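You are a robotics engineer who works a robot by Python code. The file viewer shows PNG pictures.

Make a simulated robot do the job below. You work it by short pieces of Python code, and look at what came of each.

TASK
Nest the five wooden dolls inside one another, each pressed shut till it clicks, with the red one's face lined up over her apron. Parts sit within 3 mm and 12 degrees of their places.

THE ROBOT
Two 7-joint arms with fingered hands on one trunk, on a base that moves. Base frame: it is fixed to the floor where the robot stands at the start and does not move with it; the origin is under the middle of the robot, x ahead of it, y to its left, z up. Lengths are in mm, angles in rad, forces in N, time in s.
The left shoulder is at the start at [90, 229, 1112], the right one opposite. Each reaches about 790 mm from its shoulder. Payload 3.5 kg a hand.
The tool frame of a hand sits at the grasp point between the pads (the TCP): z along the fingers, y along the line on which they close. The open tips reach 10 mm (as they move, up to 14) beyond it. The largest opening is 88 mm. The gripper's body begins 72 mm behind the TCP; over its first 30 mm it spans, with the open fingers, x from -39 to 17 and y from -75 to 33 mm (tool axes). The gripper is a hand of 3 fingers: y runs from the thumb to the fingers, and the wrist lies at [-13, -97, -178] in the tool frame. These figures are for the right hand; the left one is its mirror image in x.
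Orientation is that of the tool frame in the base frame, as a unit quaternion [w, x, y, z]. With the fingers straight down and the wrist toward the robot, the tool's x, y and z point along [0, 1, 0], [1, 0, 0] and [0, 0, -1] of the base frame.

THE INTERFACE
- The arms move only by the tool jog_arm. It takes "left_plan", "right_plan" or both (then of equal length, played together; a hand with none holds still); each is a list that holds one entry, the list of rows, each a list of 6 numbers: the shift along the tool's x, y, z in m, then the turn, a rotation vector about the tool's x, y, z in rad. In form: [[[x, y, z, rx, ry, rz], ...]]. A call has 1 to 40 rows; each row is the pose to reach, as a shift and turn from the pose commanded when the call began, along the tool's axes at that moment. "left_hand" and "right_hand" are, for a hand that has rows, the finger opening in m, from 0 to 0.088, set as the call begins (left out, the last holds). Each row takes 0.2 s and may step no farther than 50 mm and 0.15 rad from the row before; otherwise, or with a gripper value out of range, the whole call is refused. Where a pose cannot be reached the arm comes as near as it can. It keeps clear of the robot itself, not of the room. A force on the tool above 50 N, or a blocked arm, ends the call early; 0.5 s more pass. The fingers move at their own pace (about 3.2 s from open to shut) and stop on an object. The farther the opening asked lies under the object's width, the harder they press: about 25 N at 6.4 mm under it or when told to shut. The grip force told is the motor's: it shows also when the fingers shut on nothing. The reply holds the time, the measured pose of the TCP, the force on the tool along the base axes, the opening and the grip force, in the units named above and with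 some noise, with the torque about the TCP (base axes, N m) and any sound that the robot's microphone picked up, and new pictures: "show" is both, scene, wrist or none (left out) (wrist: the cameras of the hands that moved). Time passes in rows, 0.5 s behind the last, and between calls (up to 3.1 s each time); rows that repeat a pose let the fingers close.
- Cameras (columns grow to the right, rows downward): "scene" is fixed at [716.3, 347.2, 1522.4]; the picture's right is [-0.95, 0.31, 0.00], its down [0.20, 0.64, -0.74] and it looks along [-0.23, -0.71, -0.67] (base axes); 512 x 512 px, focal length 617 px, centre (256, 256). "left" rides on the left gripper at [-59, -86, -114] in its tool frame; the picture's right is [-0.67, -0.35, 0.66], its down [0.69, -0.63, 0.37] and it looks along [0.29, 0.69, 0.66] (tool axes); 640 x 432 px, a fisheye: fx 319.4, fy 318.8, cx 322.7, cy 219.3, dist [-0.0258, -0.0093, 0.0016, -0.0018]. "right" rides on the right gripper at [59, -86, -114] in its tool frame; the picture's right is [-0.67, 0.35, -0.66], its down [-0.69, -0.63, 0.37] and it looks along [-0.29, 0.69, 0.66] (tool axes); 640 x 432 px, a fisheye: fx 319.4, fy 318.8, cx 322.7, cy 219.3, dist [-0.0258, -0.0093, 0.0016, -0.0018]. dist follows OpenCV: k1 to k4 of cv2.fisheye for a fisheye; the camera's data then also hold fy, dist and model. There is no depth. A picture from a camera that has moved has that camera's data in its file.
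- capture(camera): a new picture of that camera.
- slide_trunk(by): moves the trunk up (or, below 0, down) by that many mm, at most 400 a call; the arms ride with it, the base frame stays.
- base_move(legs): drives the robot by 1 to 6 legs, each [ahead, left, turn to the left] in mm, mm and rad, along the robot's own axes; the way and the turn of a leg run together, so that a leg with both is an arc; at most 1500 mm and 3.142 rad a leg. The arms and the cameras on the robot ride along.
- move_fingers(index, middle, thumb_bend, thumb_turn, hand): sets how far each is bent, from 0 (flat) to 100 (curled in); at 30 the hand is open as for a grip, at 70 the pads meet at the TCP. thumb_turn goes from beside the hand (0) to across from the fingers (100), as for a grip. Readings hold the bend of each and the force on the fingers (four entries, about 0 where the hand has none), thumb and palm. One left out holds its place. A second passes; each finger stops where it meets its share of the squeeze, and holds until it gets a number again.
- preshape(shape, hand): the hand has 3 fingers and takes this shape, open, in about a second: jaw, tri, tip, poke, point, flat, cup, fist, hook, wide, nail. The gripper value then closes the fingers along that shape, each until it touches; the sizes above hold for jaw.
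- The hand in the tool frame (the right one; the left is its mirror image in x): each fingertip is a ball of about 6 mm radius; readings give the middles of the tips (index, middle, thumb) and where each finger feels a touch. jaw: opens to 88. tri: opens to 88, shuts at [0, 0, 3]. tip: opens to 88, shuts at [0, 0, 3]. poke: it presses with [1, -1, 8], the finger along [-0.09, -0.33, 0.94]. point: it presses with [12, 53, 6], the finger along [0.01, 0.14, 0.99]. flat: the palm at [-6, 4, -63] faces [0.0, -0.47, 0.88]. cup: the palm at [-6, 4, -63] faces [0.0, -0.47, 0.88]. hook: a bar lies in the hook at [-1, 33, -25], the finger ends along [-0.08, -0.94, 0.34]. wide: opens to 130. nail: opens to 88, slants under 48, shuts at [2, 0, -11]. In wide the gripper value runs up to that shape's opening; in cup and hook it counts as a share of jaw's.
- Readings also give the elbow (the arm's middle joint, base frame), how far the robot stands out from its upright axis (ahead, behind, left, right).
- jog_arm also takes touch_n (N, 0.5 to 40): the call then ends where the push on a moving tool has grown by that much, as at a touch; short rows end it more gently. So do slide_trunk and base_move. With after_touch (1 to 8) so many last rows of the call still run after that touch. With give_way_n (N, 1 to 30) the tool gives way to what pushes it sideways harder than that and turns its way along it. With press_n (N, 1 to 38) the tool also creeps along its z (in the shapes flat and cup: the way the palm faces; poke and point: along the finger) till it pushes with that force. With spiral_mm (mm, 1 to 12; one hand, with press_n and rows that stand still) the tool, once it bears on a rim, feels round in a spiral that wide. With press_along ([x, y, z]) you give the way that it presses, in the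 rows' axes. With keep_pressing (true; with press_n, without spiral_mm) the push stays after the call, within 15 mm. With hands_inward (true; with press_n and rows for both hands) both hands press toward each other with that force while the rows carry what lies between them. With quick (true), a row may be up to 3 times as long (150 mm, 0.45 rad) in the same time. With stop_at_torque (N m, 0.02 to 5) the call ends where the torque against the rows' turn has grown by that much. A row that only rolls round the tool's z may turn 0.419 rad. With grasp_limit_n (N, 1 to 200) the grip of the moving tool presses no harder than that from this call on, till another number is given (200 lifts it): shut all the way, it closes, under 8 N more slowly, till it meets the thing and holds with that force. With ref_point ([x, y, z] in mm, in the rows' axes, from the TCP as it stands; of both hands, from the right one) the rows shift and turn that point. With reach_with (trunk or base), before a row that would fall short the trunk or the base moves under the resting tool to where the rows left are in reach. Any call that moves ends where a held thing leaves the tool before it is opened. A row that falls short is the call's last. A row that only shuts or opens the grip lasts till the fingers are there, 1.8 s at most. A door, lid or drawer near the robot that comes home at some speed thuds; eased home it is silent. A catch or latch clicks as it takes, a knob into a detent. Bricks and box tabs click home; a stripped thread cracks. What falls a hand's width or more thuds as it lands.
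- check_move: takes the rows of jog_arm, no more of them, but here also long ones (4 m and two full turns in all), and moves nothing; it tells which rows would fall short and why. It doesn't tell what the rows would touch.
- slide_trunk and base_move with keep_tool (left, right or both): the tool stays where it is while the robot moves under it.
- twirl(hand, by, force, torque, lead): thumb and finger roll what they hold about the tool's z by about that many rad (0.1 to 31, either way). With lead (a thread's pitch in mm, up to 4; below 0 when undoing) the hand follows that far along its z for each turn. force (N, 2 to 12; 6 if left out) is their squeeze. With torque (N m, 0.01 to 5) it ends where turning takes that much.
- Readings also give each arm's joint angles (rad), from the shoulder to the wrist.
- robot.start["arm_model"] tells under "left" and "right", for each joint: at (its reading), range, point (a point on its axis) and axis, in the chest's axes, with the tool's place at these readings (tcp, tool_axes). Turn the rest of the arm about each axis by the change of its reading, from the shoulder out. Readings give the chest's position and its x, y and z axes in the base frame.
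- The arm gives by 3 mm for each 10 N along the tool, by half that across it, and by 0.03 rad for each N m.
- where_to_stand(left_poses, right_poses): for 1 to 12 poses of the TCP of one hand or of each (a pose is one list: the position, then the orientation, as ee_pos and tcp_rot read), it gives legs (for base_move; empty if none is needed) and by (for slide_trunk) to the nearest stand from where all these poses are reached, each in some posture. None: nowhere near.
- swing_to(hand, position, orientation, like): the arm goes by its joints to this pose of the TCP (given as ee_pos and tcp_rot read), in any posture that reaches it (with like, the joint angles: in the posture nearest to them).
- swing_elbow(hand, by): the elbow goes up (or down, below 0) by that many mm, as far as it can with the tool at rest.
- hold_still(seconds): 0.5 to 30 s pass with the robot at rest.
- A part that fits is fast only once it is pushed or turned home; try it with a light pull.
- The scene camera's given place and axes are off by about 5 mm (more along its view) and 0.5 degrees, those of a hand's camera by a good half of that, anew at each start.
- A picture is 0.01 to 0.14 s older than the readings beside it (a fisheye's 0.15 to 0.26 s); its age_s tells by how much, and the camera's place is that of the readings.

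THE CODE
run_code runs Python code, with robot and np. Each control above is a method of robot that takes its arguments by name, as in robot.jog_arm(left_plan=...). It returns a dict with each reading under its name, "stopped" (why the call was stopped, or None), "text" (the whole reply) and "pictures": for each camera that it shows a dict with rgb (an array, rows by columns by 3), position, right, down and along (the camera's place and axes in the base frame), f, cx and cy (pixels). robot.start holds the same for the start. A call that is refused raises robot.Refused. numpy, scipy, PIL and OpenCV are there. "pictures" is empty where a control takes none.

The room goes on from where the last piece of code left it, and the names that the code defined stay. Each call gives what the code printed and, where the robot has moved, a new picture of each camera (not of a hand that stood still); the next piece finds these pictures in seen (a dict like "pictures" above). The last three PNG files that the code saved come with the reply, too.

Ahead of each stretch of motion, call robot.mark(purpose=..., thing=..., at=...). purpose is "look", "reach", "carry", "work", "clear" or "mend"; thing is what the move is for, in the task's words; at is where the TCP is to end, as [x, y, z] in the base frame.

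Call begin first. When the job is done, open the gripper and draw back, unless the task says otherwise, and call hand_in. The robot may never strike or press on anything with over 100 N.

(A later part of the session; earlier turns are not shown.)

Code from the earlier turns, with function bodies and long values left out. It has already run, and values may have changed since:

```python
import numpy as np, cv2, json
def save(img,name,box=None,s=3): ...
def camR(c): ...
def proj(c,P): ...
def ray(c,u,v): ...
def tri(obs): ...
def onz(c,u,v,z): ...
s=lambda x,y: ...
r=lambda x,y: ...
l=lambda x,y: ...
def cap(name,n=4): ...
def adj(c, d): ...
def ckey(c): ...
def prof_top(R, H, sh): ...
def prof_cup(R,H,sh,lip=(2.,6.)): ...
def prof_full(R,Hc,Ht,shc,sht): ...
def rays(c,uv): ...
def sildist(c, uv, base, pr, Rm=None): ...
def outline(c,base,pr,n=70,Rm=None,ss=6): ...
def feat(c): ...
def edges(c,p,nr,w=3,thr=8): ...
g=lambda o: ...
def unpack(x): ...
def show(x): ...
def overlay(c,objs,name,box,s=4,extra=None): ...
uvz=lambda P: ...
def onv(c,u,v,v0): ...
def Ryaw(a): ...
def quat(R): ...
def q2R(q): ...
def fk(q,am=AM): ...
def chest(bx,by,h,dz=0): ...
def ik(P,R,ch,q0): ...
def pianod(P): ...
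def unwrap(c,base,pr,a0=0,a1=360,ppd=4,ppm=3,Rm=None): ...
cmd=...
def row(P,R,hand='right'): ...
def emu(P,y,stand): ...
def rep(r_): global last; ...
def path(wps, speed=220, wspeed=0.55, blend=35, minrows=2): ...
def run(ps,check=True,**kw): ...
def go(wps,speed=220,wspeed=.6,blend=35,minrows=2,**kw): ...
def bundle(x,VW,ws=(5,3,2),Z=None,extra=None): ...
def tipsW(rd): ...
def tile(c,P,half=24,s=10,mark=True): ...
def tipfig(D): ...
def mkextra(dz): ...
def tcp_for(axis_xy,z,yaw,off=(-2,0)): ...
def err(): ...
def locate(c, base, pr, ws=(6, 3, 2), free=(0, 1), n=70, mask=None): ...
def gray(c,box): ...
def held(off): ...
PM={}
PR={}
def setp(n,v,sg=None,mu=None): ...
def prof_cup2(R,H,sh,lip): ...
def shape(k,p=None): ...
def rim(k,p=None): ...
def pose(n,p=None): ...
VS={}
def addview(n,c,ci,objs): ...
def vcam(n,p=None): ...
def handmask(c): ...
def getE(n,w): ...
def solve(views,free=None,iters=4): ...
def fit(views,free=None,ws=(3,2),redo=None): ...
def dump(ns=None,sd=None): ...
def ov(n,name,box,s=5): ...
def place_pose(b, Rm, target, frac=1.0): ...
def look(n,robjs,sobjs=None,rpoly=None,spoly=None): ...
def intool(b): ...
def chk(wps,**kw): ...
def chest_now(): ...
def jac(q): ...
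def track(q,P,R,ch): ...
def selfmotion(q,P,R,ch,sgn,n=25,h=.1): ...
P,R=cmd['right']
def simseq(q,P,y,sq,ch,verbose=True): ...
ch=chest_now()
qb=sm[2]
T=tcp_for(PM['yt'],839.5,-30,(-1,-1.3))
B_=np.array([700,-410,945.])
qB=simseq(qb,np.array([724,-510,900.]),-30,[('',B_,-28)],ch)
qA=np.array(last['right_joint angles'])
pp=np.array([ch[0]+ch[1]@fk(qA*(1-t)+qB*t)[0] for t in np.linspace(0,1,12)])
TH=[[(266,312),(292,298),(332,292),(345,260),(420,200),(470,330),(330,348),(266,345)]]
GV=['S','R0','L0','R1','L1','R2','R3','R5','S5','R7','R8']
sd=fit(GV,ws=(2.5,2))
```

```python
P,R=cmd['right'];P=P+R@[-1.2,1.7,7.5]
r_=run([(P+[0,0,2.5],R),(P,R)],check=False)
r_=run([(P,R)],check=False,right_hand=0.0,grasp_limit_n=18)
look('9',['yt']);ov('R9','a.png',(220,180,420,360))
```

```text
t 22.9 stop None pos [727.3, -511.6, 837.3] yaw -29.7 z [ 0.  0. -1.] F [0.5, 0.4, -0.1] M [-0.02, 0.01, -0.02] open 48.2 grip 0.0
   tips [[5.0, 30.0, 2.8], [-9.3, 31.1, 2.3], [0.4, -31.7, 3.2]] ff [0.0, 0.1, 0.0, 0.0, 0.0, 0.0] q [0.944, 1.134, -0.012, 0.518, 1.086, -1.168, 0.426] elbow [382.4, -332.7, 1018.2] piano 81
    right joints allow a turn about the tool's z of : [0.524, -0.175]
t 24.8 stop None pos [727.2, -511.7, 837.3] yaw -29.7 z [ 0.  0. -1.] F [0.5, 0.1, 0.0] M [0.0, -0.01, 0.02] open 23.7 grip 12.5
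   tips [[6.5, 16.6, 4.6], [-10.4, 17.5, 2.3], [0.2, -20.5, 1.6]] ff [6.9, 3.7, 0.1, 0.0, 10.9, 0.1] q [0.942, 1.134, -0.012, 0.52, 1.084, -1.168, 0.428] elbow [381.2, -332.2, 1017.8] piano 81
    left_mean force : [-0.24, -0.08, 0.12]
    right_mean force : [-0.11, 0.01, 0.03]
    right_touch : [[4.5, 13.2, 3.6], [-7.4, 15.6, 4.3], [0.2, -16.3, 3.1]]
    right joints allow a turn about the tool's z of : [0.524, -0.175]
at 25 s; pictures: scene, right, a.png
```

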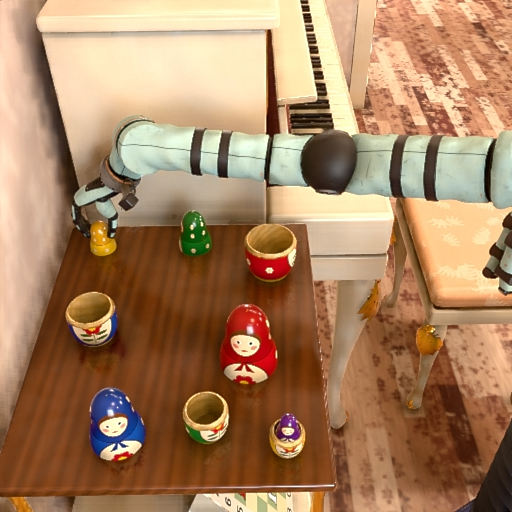

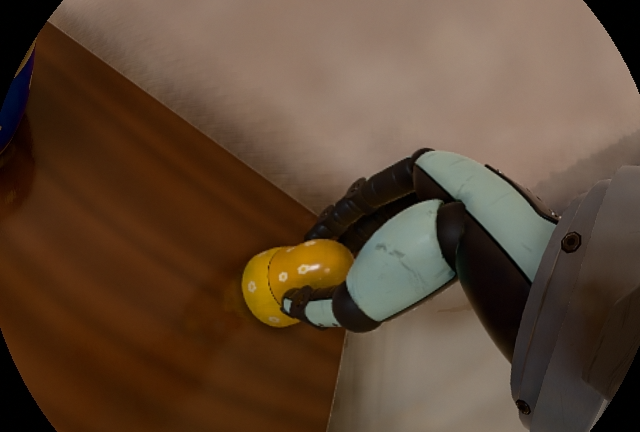

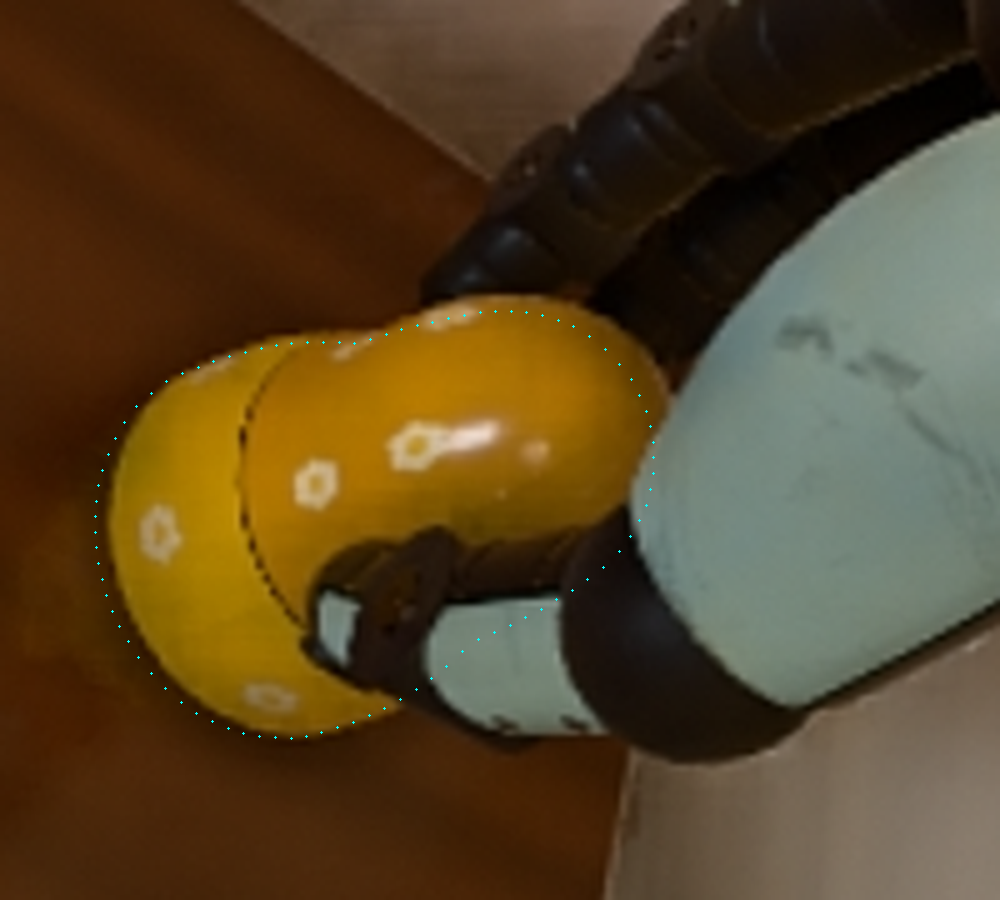

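```python
P,R=cmd['right'];T=tcp_for(PM['yc'],890,10,(-1.5,-0.5))
robot.mark(purpose='carry',thing='yellow top half onto the yellow bottom half',at=[round(T[0],1),round(T[1],1),869])
r_=go([(P+[-3,3,55],-30),(P+[-45,120,125],-20),(T+[20,-50,80],6),(T+[0,0,50],10),(T,10)],speed=230,blend=45)
TH2=[[(277,292),(295,283),(335,280),(345,255),(420,200),(470,330),(330,338),(277,320)],[(300,240),(310,215),(380,170),(400,230),(352,252),(335,238)]]
look('10',['yc',('yt','h'),'rt'],['yc',('yt','h')],rpoly=TH2)
setp('h',[*held([-1.5,-.5,35.5]),0,0],[4,4,2,.06,.06])
def fith(n,free=(),ws=(5,3,2)):
    sd=fit(['R'+n,'S'+n],['h','vR'+n,*free],ws);dump(['h','vR'+n,*free],sd);print('in tool',intool(PM['h'][:3]),'err',err().round(1))
fith('10');print(PM['yc'])
ov('R10','a.png',(190,190,400,370));ov('S10','b.png',(240,350,350,470),8)
```

```text
t 29.1 stop None pos [556.0, -44.8, 889.7] yaw 10.2 z [-0.003 -0.    -1.   ] F [0.3, 0.3, 0.0] M [-0.02, 0.02, 0.0] open 25.4 grip 12.4
   tips [[4.4, 17.3, 3.0], [-9.5, 17.8, 3.4], [0.2, -20.5, 1.6]] ff [6.9, 4.1, 0.0, 0.1, 10.7, 0.0] q [0.81, 1.072, -0.429, 2.262, 1.449, -2.002, 1.688] elbow [366.5, -327.7, 971.9] piano 163
    right_touch : [[3.5, 14.3, 2.8], [-8.1, 15.2, 3.5], [-0.3, -16.1, 2.1]]
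    right joints allow a turn about the tool's z of : [0.698, -2.443]
median px 0.57
h [553.8919 -47.1147 856.204    0.0214   0.0683] [0.321 0.33  0.511 0.014 0.019]
vR10 [-0.  -0.   0.  -0.3  0.3 -0.3] [0.001 0.001 0.001 0.274 0.269 0.348]
in tool [-1.9 -2.4 33.5] err [ 1.3  0.6 -0.3]
[554.45832306 -46.95656757]
at 29 s; pictures: scene, right, a.png, b.png
```

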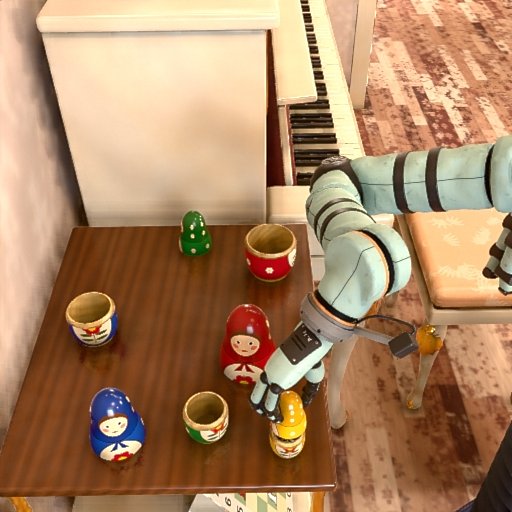

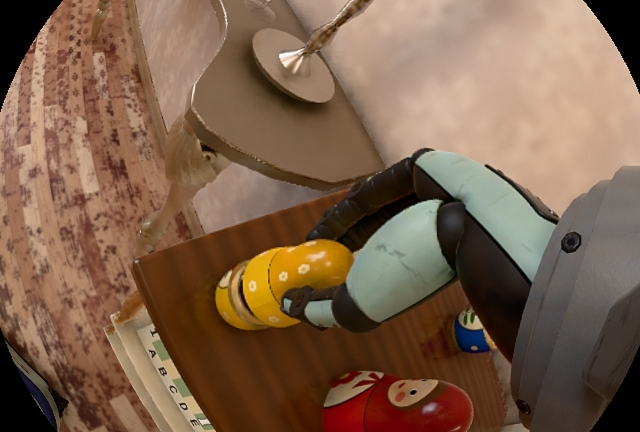

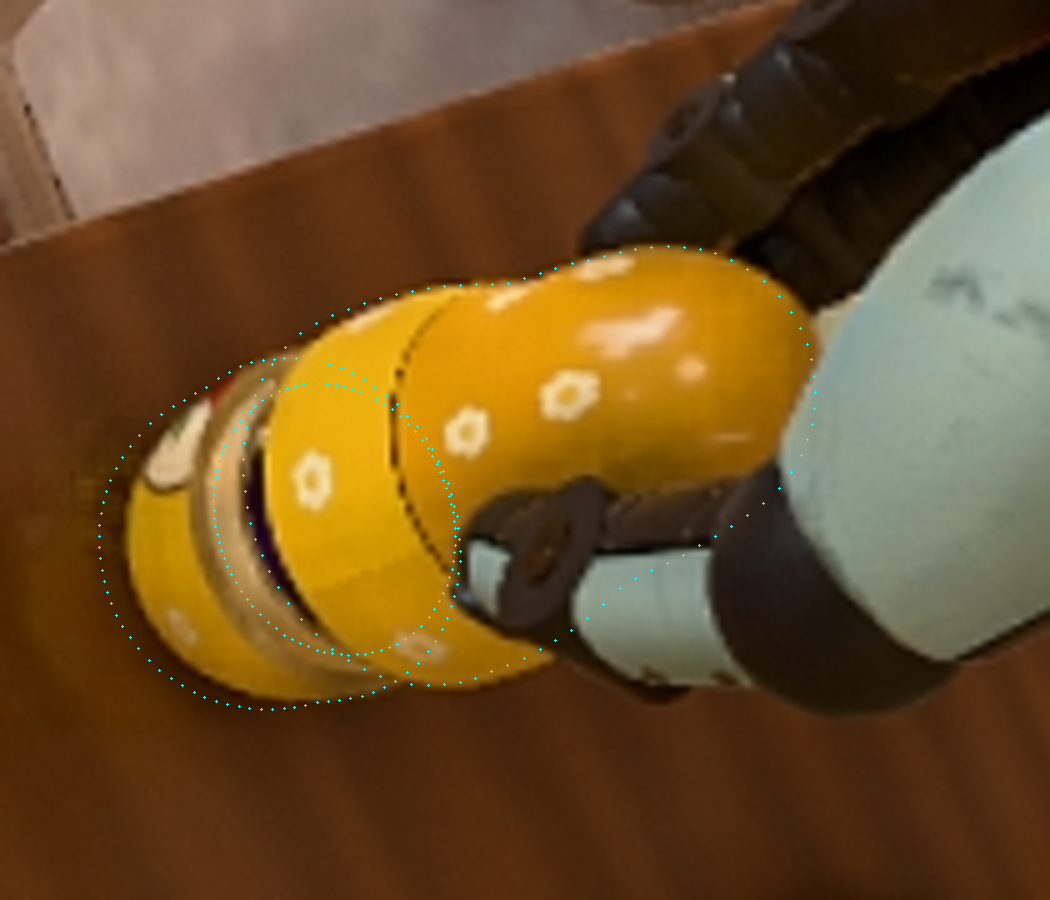

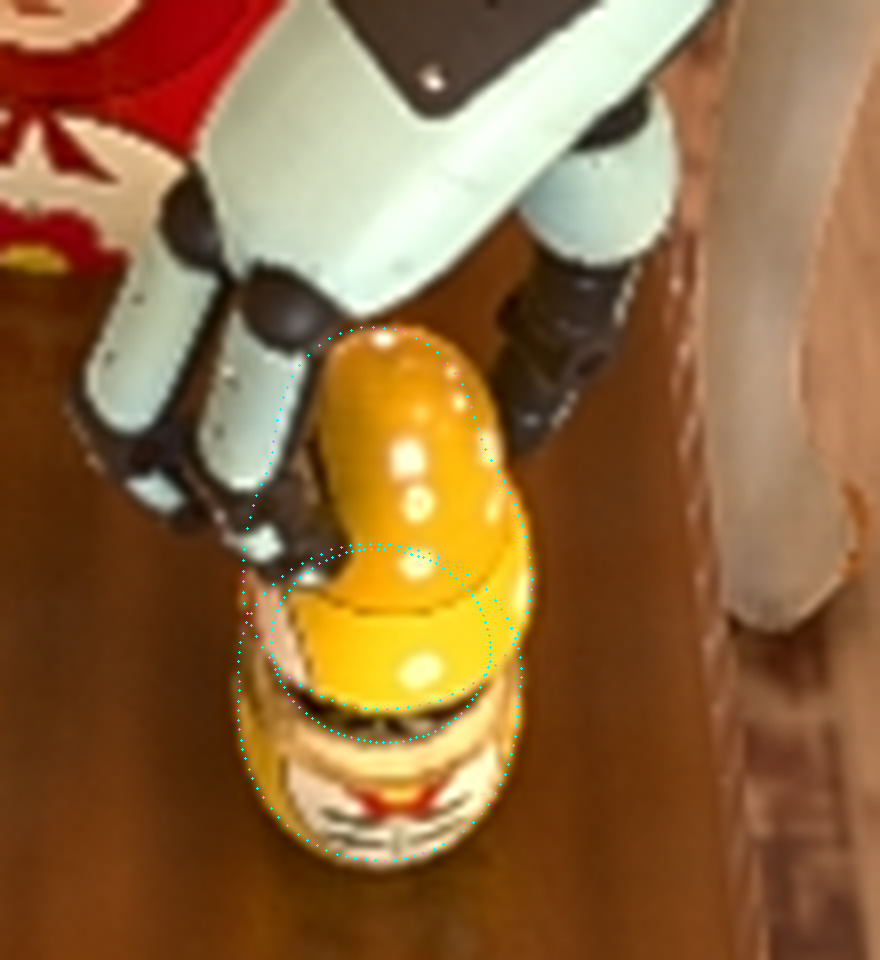

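```python
SV=np.array([.003]*3+[1.5]*3)
for n in VS:
    if VS[n]['ci']: PR['v'+n]=(np.zeros(6),SV.copy())
for k in 'rbgyp':
    setp('sz'+k,np.r_[PM['sz'+k][:3],0,0,0],[5,5 if k!='p' else .5,5,.03,.03,.03])
def shape(k,p=None):
    p=p or PM;R,Hc,Ht,a,b,c=p['sz'+k[0]];sht=p['sht']+a*np.array([0,.3,.8,1,1,.9,.6])+b*np.array([.3,.8,.6,0,0,0,0]);shc=p['shc']+c*np.array([1,.5,.1])
    return prof_cup2(R,Hc,shc,p['lip']) if k[1:]=='c' else prof_top(R,Ht,sht) if k[1:]=='t' else prof_full(R,Hc,Ht,shc,sht)
PM['szy'][2]+=1.5
sd=fit(GV,ws=(4,2.5,2));dump(sd=sd);print({n:PM['v'+n].round(4).tolist() for n in GV[1:]})
ov('R8','c.png',(220,180,420,360),4)
VS['S10']['c']['poly']=[[(248,385),(284,385),(282,410),(285,423),(272,424),(248,412)],[(302,385),(316,385),(310,408),(303,408)]];VS['S10']['c'].pop('hm',None)
PM['vR10'][3]=-2.5;setp('h',[*held([-1.5,-2.5,35]),0,0],[5,5,3,.04,.04])
fith('10',ws=(7,4,2,2));print(PM['yc'])
ov('R10','a.png',(190,190,400,370));ov('S10','b.png',(240,350,350,470),8)
```

```text
Traceback (most recent call last):
  File "code33", line 11, in <module>
    sd=fit(GV,ws=(4,2.5,2));dump(sd=sd);print({n:PM['v'+n].round(4).tolist() for n in GV[1:]})
  File "code20", line 83, in fit
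    if redo is None or n in redo or VS[n]['E'] is None: getE(n,w if VS[n]['ci']==1 else min(w,2.5))
                                                        ~~~~^^^^^^^^^^^^^^^^^^^^^^^^^^^^^^^^^^^^^^^
  File "code20", line 42, in getE
    p,nr=outline(c,b,fn(k),n=56 if fn is shape else 32,Rm=Rm);ok=(p[:,0]>5)&(p[:,1]>5)&(p[:,0]<W-5)&(p[:,1]<H-5)
                     ~~^^^
  File "code20", line 18, in rim
    p=p or PM;R,Hc,Ht=p['sz'+k[0]];return np.array([R-p['lip'][2]]*2),np.array([0,.01])+Hc+p['lip'][1]
              ^^^^^^^
ValueError: too many values to unpack (expected 3)
at 29 s; pictures: none, as the robot has not moved
```

```python
def rim(k,p=None):
    p=p or PM;R,Hc,Ht=p['sz'+k[0]][:3];return np.array([R-p['lip'][2]]*2),np.array([0,.01])+Hc+p['lip'][1]
def dump(ns=None,sd=None):
    for n in ns or [n for n in PM if n[0]!='v']: print(n,PM[n].round(3 if len(PM[n])>3 or n=='shc' else 1),'' if sd is None or n not in sd else sd[n].round(3 if len(PM[n])>3 else 1))
sd=fit(GV,ws=(4,2.5,2));dump();print({n:PM['v'+n].round(3).tolist() for n in GV[1:]})
ov('R8','c.png',(220,180,420,360),4)
VS['S10']['c']['poly']=[[(248,385),(284,385),(282,410),(285,423),(272,424),(248,412)],[(302,385),(316,385),(310,408),(303,408)]];VS['S10']['c'].pop('hm',None)
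PM['vR10'][3]=-2.5;setp('h',[*held([-1.5,-2.5,35]),0,0],[5,5,3,.04,.04])
fith('10',ws=(7,4,2,2));print(PM['yc'])
ov('R10','a.png',(190,190,400,370));ov('S10','b.png',(240,350,350,470),8)
```

```text
median px 0.25
cam0 [-0.002  0.     0.007 -4.946  3.121  2.462] 
cam1 [ 0.001  0.001  0.004 -0.201  2.508 -3.862] 
cam2 [-0.002  0.    -0.008  0.478 -0.501 -0.517] 
zt [802.8] 
rc [ 466.3 -368. ] 
bc [ 763.2 -316.9] 
gc [ 645.6 -103.6] 
yc [555.  -46.7] 
rt [ 559.8 -195.7] 
bt [ 758.9 -130.4] 
gt [ 571.7 -468.3] 
yt [ 724.1 -510.8] 
p [ 596.2 -377.2] 
szr [ 41.911  62.231 103.493  -0.025  -0.014  -0.014] 
szb [35.456 51.804 89.738 -0.008  0.    -0.023] 
szg [28.932 42.981 71.445 -0.011  0.001 -0.008] 
szy [21.993 31.435 55.876  0.018  0.023  0.032] 
szp [15.391 23.193 39.656  0.014 -0.007  0.003] 
shc [0.62  0.952 0.989] 
lip [3.5 6.4 4.9] 
sht [0.965 0.886 0.765 0.718 0.676 0.593 0.429] 
tipdz [1.8] 
hp [555.689 -50.25  854.692  -0.07    0.022] 
h [555.674 -46.374 854.201   0.      0.   ] 
{'R0': [0.001, -0.002, 0.002, 0.437, 1.473, -0.733], 'L0': [0.001, 0.001, -0.002, 0.651, -0.829, -0.412], 'R1': [0.002, -0.002, 0.001, -1.639, -1.842, 0.367], 'L1': [-0.002, -0.001, -0.002, -0.479, 0.647, 0.226], 'R2': [0.0, 0.0, -0.0, -0.149, 0.671, -0.684], 'R3': [-0.0, -0.001, -0.0, 0.265, -0.053, -0.663], 'R5': [-0.0, 0.005, -0.001, 1.58, -1.139, -1.344], 'S5': [0.0, -0.0, 0.0, -0.0, -0.0, 0.0], 'R7': [-0.001, 0.0, 0.001, 0.041, -0.235, 0.214], 'R8': [-0.001, -0.001, 0.0, -1.68, 1.723, 0.891]}
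median px 0.25
h [553.693 -47.022 855.067  -0.007   0.008] [0.292 0.293 0.442 0.014 0.015]
vR10 [-0.    -0.003 -0.    -3.404  1.065 -0.15 ] [0.002 0.003 0.002 0.599 0.53  0.628]
in tool [-1.8 -2.6 34.6] err [ 1.3  0.6 -0.3]
[554.98418493 -46.70354564]
at 29 s; pictures: c.png, a.png, b.png
```

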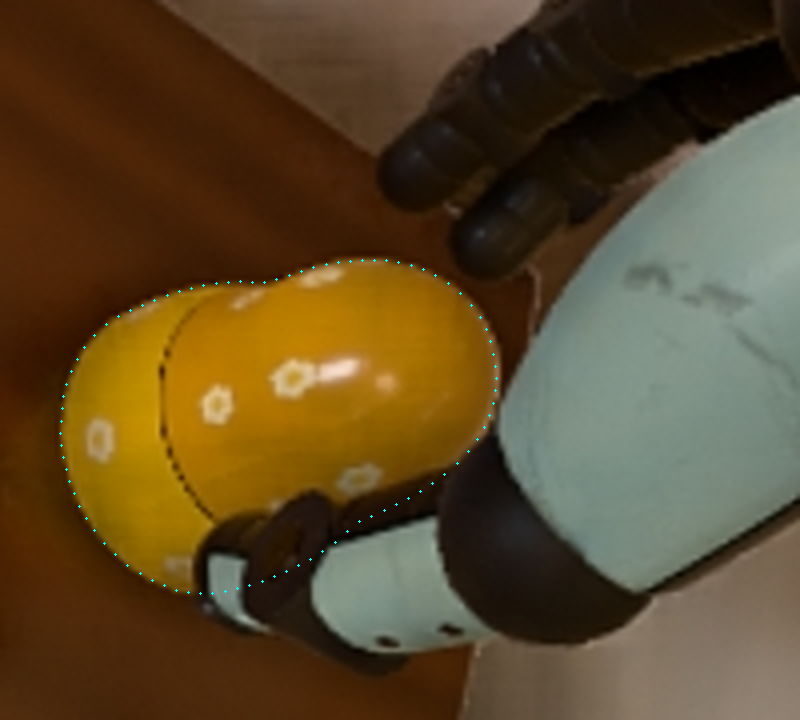

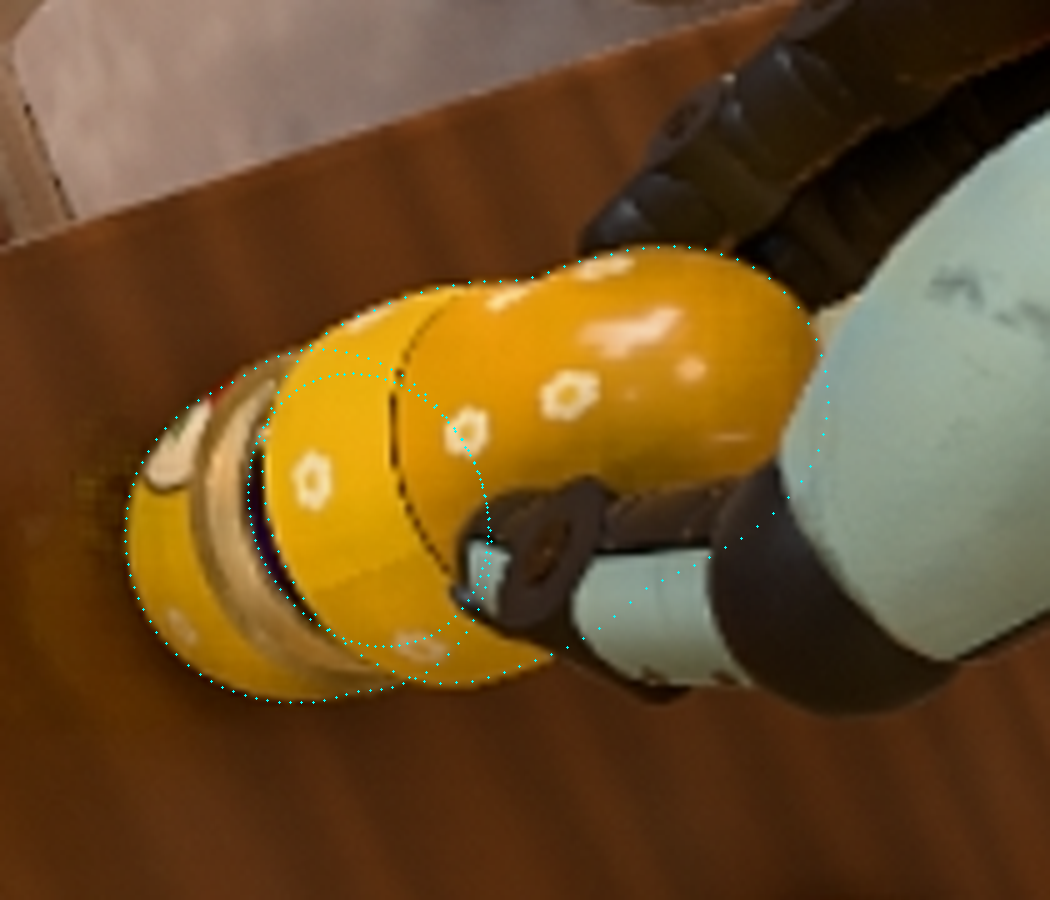

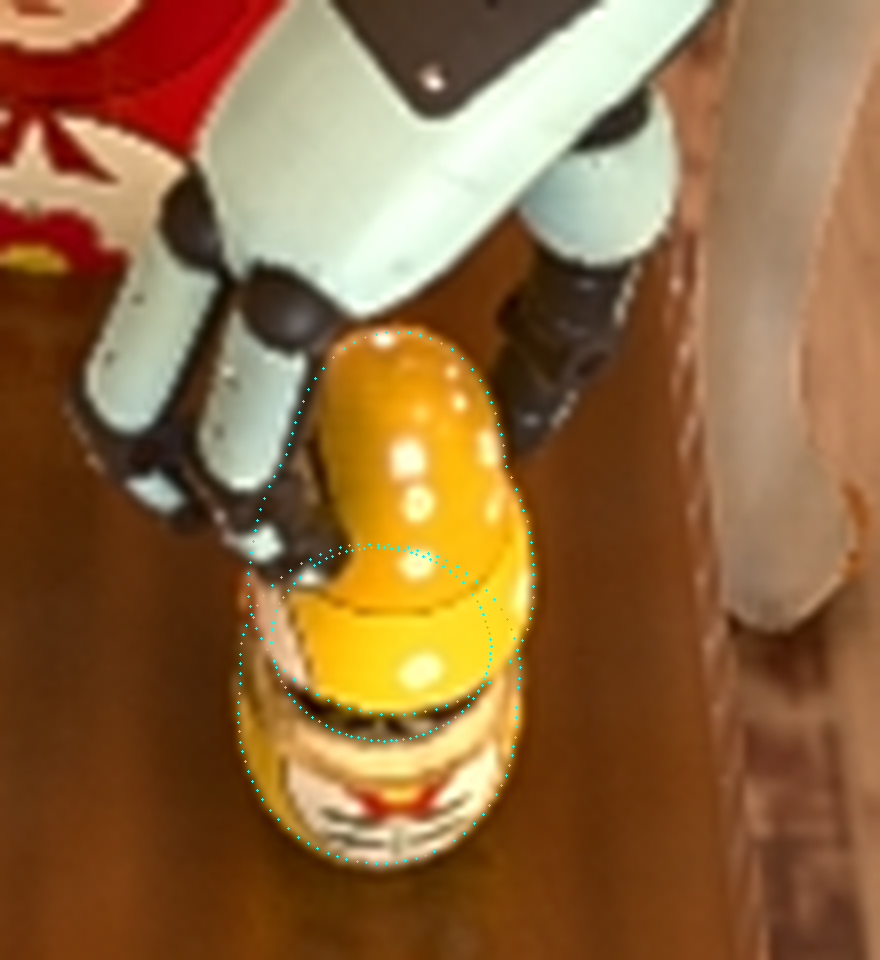

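```python
def lower(Pt,Rt,hs,touch=3):
    r_=run([(Pt+[0,0,h],Rt) for h in hs],touch_n=touch)
    if r_ and r_['stopped']: cmd['right'][0]=np.r_[Pt[:2],last['right_ee_pos'][2]]
    return r_
P,R=cmd['right'];Pt=P+[1.0,.2,-20.9]
r_=lower(Pt,R,(16,12,8,5,2,0,-2))
def quick(sb,rb=(190,190,400,370)):
    save(cap('right',1)['rgb'],'a.png',rb,4);save(cap('scene',2)['rgb'],'b.png',sb,6)
quick((240,360,350,470))
```

```text
t 31.2 stop stopped in row 7 (right hand): the force on the tool changed by as much as was asked; the commanded pose now lies on the row's line, as far along as the tool got pos [556.1, -44.9, 868.8] yaw 10.1 z [-0.003 -0.    -1.   ] F [-0.6, -0.2, 0.3] M [0.01, -0.01, -0.03] open 24.6 grip 15.3
   tips [[6.1, 16.2, 2.7], [-8.5, 19.1, 2.9], [-1.7, -20.1, 2.1]] ff [8.2, 5.5, 0.0, 0.0, 13.5, 0.0] q [0.759, 1.047, -0.442, 2.25, 1.36, -1.951, 1.646] elbow [356.6, -326.8, 957.7] piano 167
    right_touch : [[3.8, 13.2, 2.3], [-7.3, 14.7, 3.3], [-2.1, -15.7, 1.3]]
    right joints allow a turn about the tool's z of : [0.698, -2.443]
    heard : snap
    stopped in row 7 (right hand) : the force on the tool changed by as much as was asked; the commanded pose now lies on the row's line, as far along as the tool got
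at 31 s; pictures: scene, right, a.png, b.png
```

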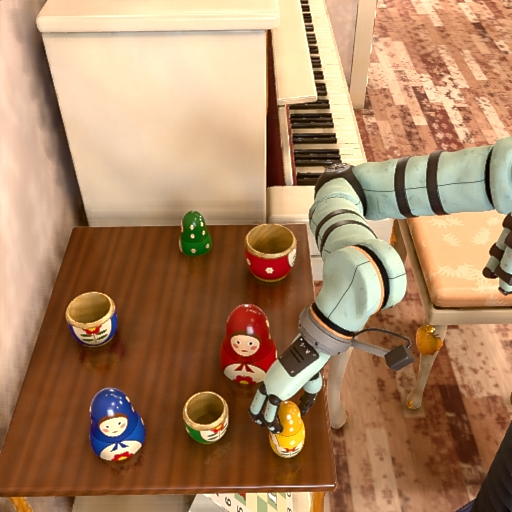

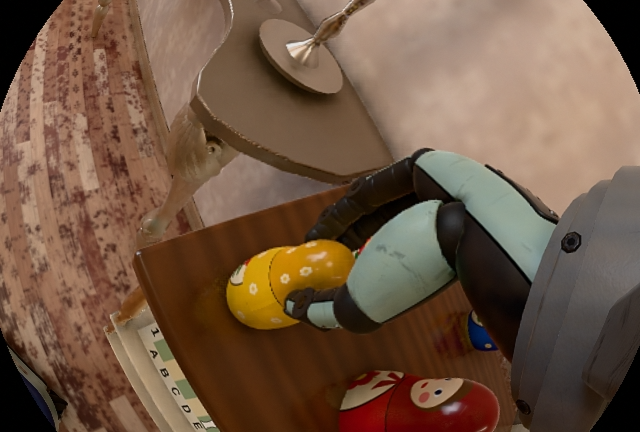

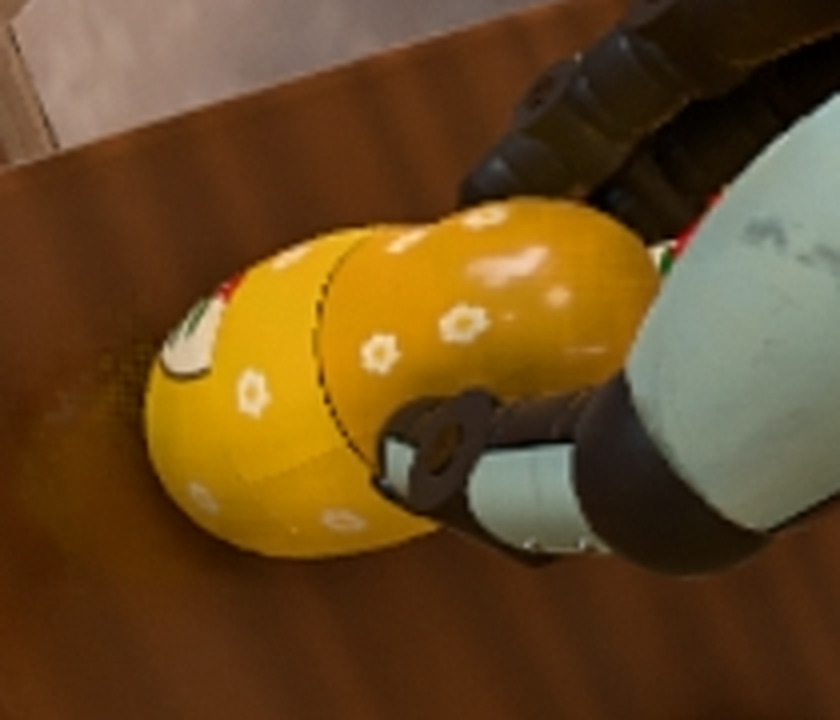

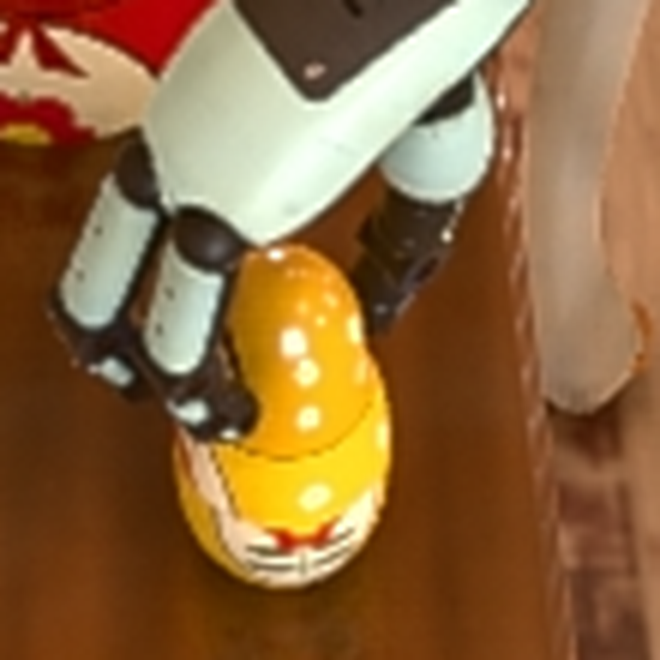

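```python
P,R=cmd['right']
robot.mark(purpose='work',thing='yellow doll, light pull to check that it is shut',at=(P+[0,0,10]).round(1).tolist())
r_=run([(P+[0,0,4],R),(P+[0,0,10],R)])
quick((240,360,350,470))
```

```text
t 32.2 stop None pos [555.4, -44.7, 878.4] yaw 10.1 z [ 0.  0. -1.] F [-0.4, 0.2, -0.5] M [-0.04, -0.04, -0.01] open 24.5 grip 14.7
   tips [[6.1, 16.2, 2.7], [-9.2, 18.1, 3.0], [-1.0, -20.2, 1.3]] ff [8.6, 4.8, 0.1, 0.1, 13.0, 0.0] q [0.787, 1.058, -0.442, 2.257, 1.4, -1.974, 1.67] elbow [365.2, -326.5, 967.0] piano 165
    right_touch : [[4.5, 13.3, 2.7], [-6.4, 15.2, 2.5], [-1.4, -15.3, 3.0]]
    right joints allow a turn about the tool's z of : [0.698, -2.443]
at 32 s; pictures: scene, right, a.png, b.png
```

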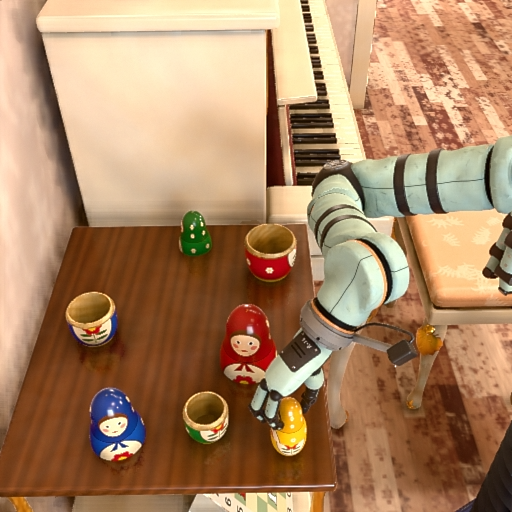

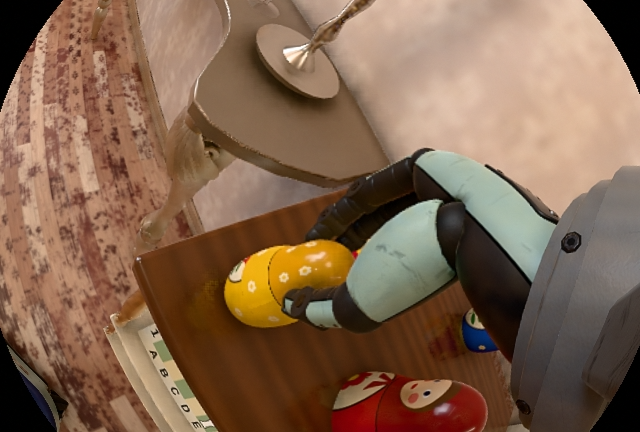

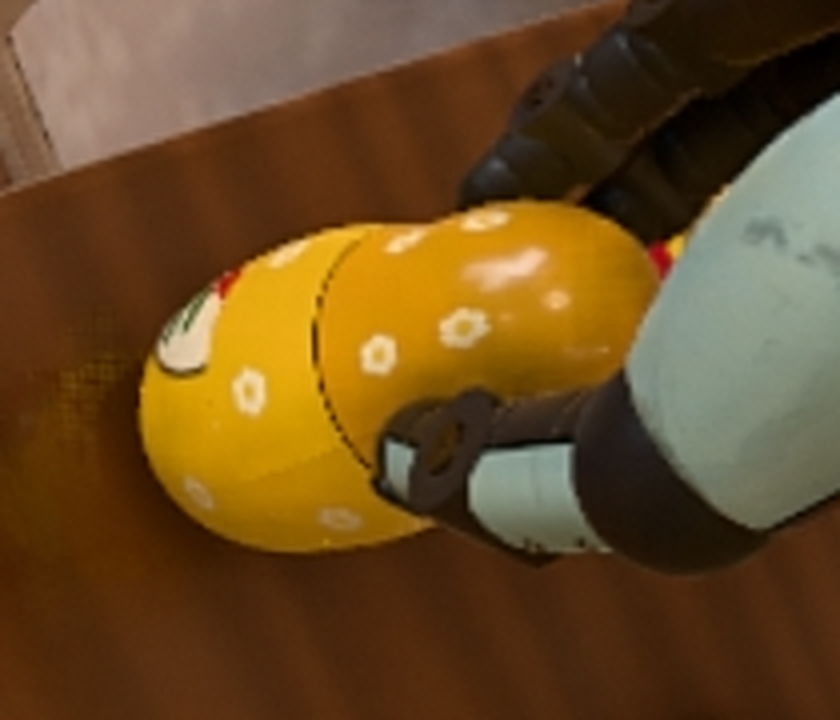

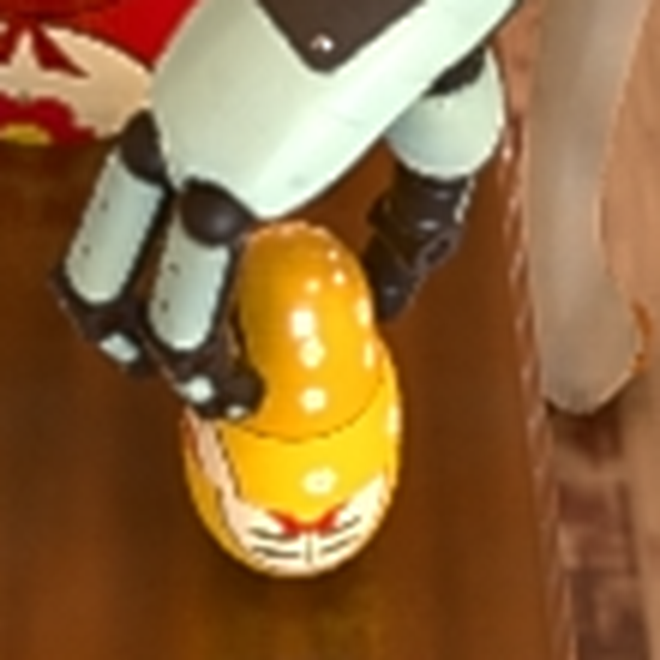

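```python
P,R=cmd['right'];T=tcp_for(PM['gc'],928,10,(-1.5,-3.5))
robot.mark(purpose='carry',thing='yellow doll into the green bottom half',at=[round(T[0],1),round(T[1],1),874])
r_=go([(P+[3,-2,60],10),(T+[-3,2,14],10),(T,10)],speed=170,blend=30)
def spoly_hand():
    # scene-picture mask over the fingers
    c=vcam('S');R=q2R(last['right_tcp_rot']);P=np.array(last['right_ee_pos']);out=[]
    for t,sg in zip(last['right_fingertips'],(1,1,-1)):
        Q=np.array([np.array(t)+[a,b+sg*dy,dz+cz] for dy,dz in((0,0),(14*(sg>0)+4,-18),(18*(sg>0)+4,-40),(0,-75)) for a in(-6,6) for b in(-6,6) for cz in(-4,4)])
        out.append(cv2.convexHull(proj(c,P+Q@R.T).round().astype(np.int32))[:,0].tolist())
    return out
look('11',['gc',('y','h'),'rt','bc'],['gc',('y','h')],rpoly=TH2,spoly=spoly_hand())
setp('h',[*held([-1.5,-4,66]),0,0],[5,5,3,.05,.05]);PM['vR11'][:]=PM['vR10']
fith('11',ws=(7,4,2,2));print(PM['gc'])
ov('R11','a.png',(170,190,400,370));ov('S11','b.png',(150,335,260,455),8)
```

```text
t 34.2 stop None pos [649.7, -101.0, 927.6] yaw 10.2 z [-0.003 -0.    -1.   ] F [-0.3, -0.1, 0.0] M [-0.01, 0.0, -0.02] open 23.4 grip 15.2
   tips [[4.2, 16.7, 3.2], [-10.0, 17.9, 2.8], [0.1, -18.8, 2.0]] ff [10.0, 6.0, 0.1, 0.0, 15.4, 0.0] q [0.883, 1.079, -0.284, 1.894, 1.491, -1.864, 1.272] elbow [378.5, -322.9, 988.0] piano 166
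    right_touch : [[2.4, 14.4, 2.8], [-9.3, 15.5, 3.1], [-0.2, -16.1, 3.3]]
    right joints allow a turn about the tool's z of : [1.047, -2.094]
median px 0.31
h [ 648.447 -101.991  861.984    0.007    0.015] [0.344 0.382 0.568 0.01  0.012]
vR11 [-0.    -0.002  0.001  0.206  0.983 -0.264] [0.002 0.002 0.002 0.603 0.526 0.512]
in tool [-0.8 -1.2 65.6] err [ 0.9  0.5 -0.4]
[ 645.60065189 -103.59453761]
at 34 s; pictures: scene, right, a.png, b.png
```

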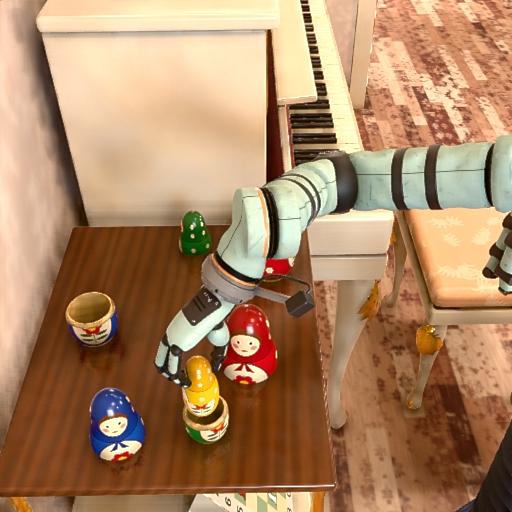

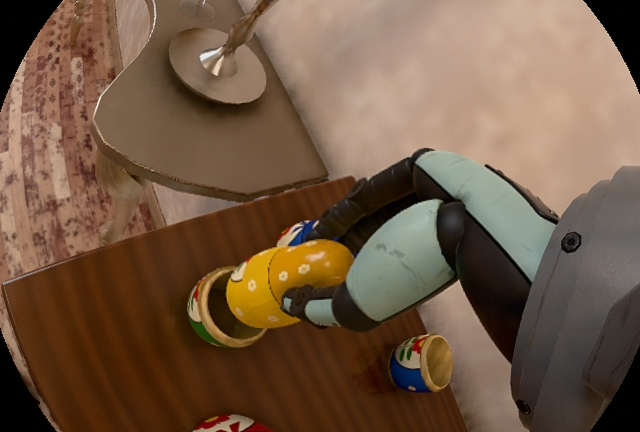

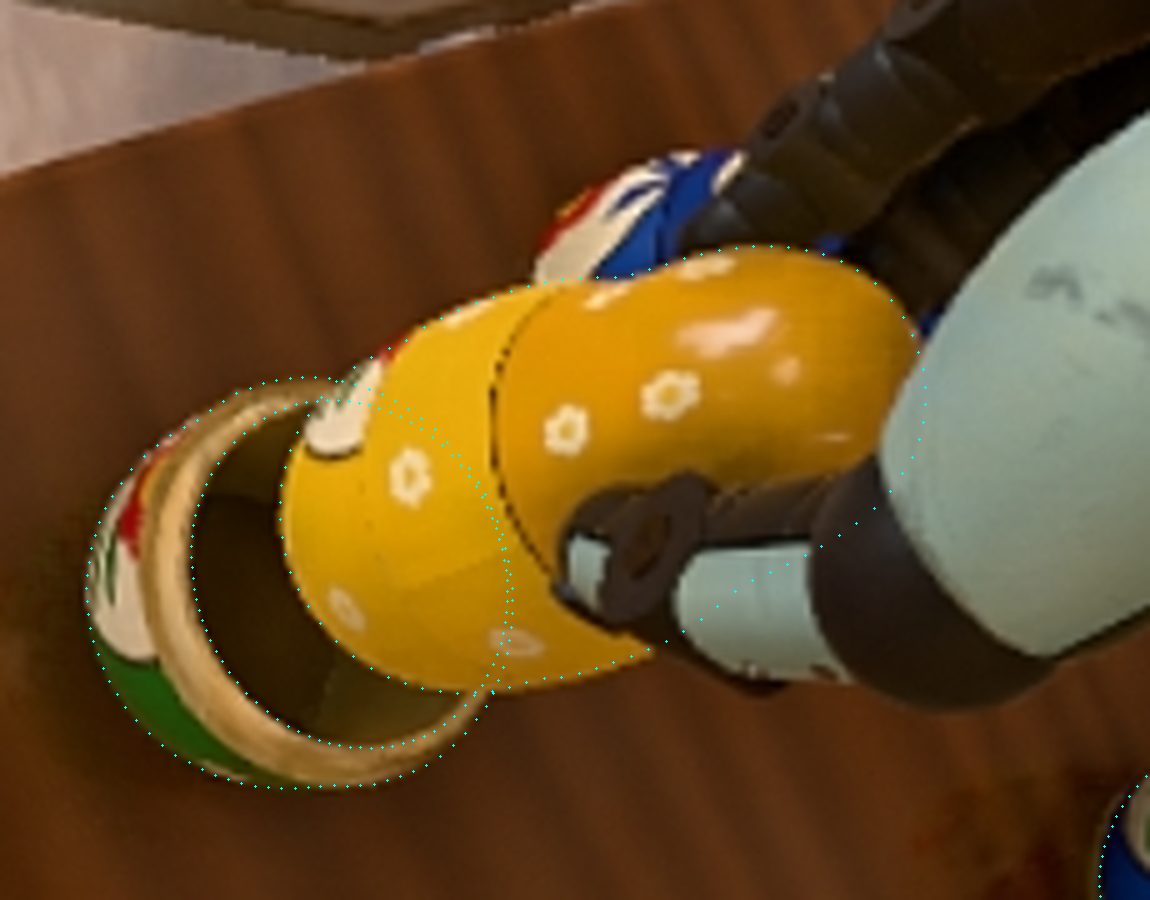

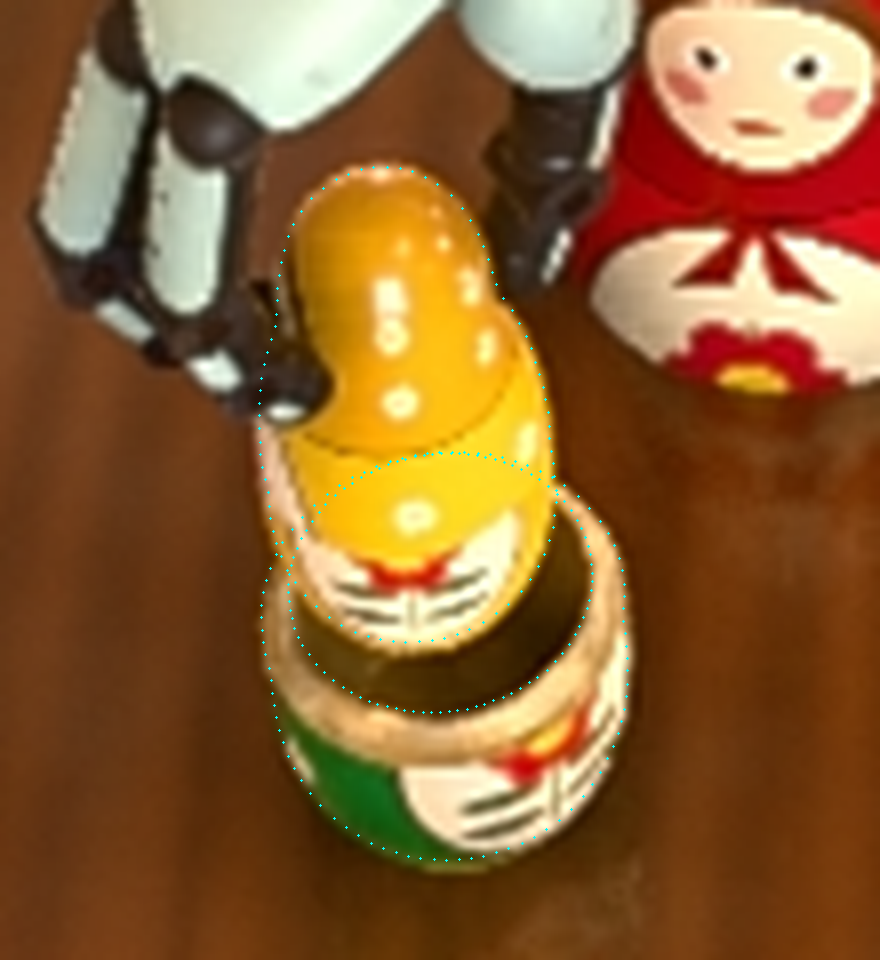

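```python
Pt,Rt=place_pose(*pose('h'),[*PM['gc'],808],.6);print(Pt-cmd['right'][0])
r_=lower(Pt,Rt,(50,45,40,35,30,25,20,15,10,6,3,1,-1,-3,-4),touch=2.5)
quick((150,345,260,455))
```

```text
[ -3.45124584  -1.3438256  -53.97959692]
t 38.0 stop stopped in row 15 (right hand): the force on the tool changed by as much as was asked; the commanded pose now lies on the row's line, as far along as the tool got pos [644.6, -102.2, 872.1] yaw 10.1 z [ 0.003 -0.003 -1.   ] F [0.0, 0.0, 0.8] M [0.02, 0.02, 0.03] open 25.9 grip 14.8
   tips [[5.2, 16.2, 3.1], [-10.0, 17.9, 2.8], [-1.3, -20.3, 2.0]] ff [9.3, 5.3, 0.0, 0.1, 13.8, 0.0] q [0.749, 1.016, -0.281, 1.908, 1.319, -1.747, 1.206] elbow [359.6, -326.5, 954.4] piano 166
    right_touch : [[3.5, 13.7, 2.4], [-8.0, 14.9, 2.9], [-1.0, -15.8, 1.8]]
    right joints allow a turn about the tool's z of : [1.047, -2.269]
    stopped in row 15 (right hand) : the force on the tool changed by as much as was asked; the commanded pose now lies on the row's line, as far along as the tool got
at 38 s; pictures: scene, right, a.png, b.png
```

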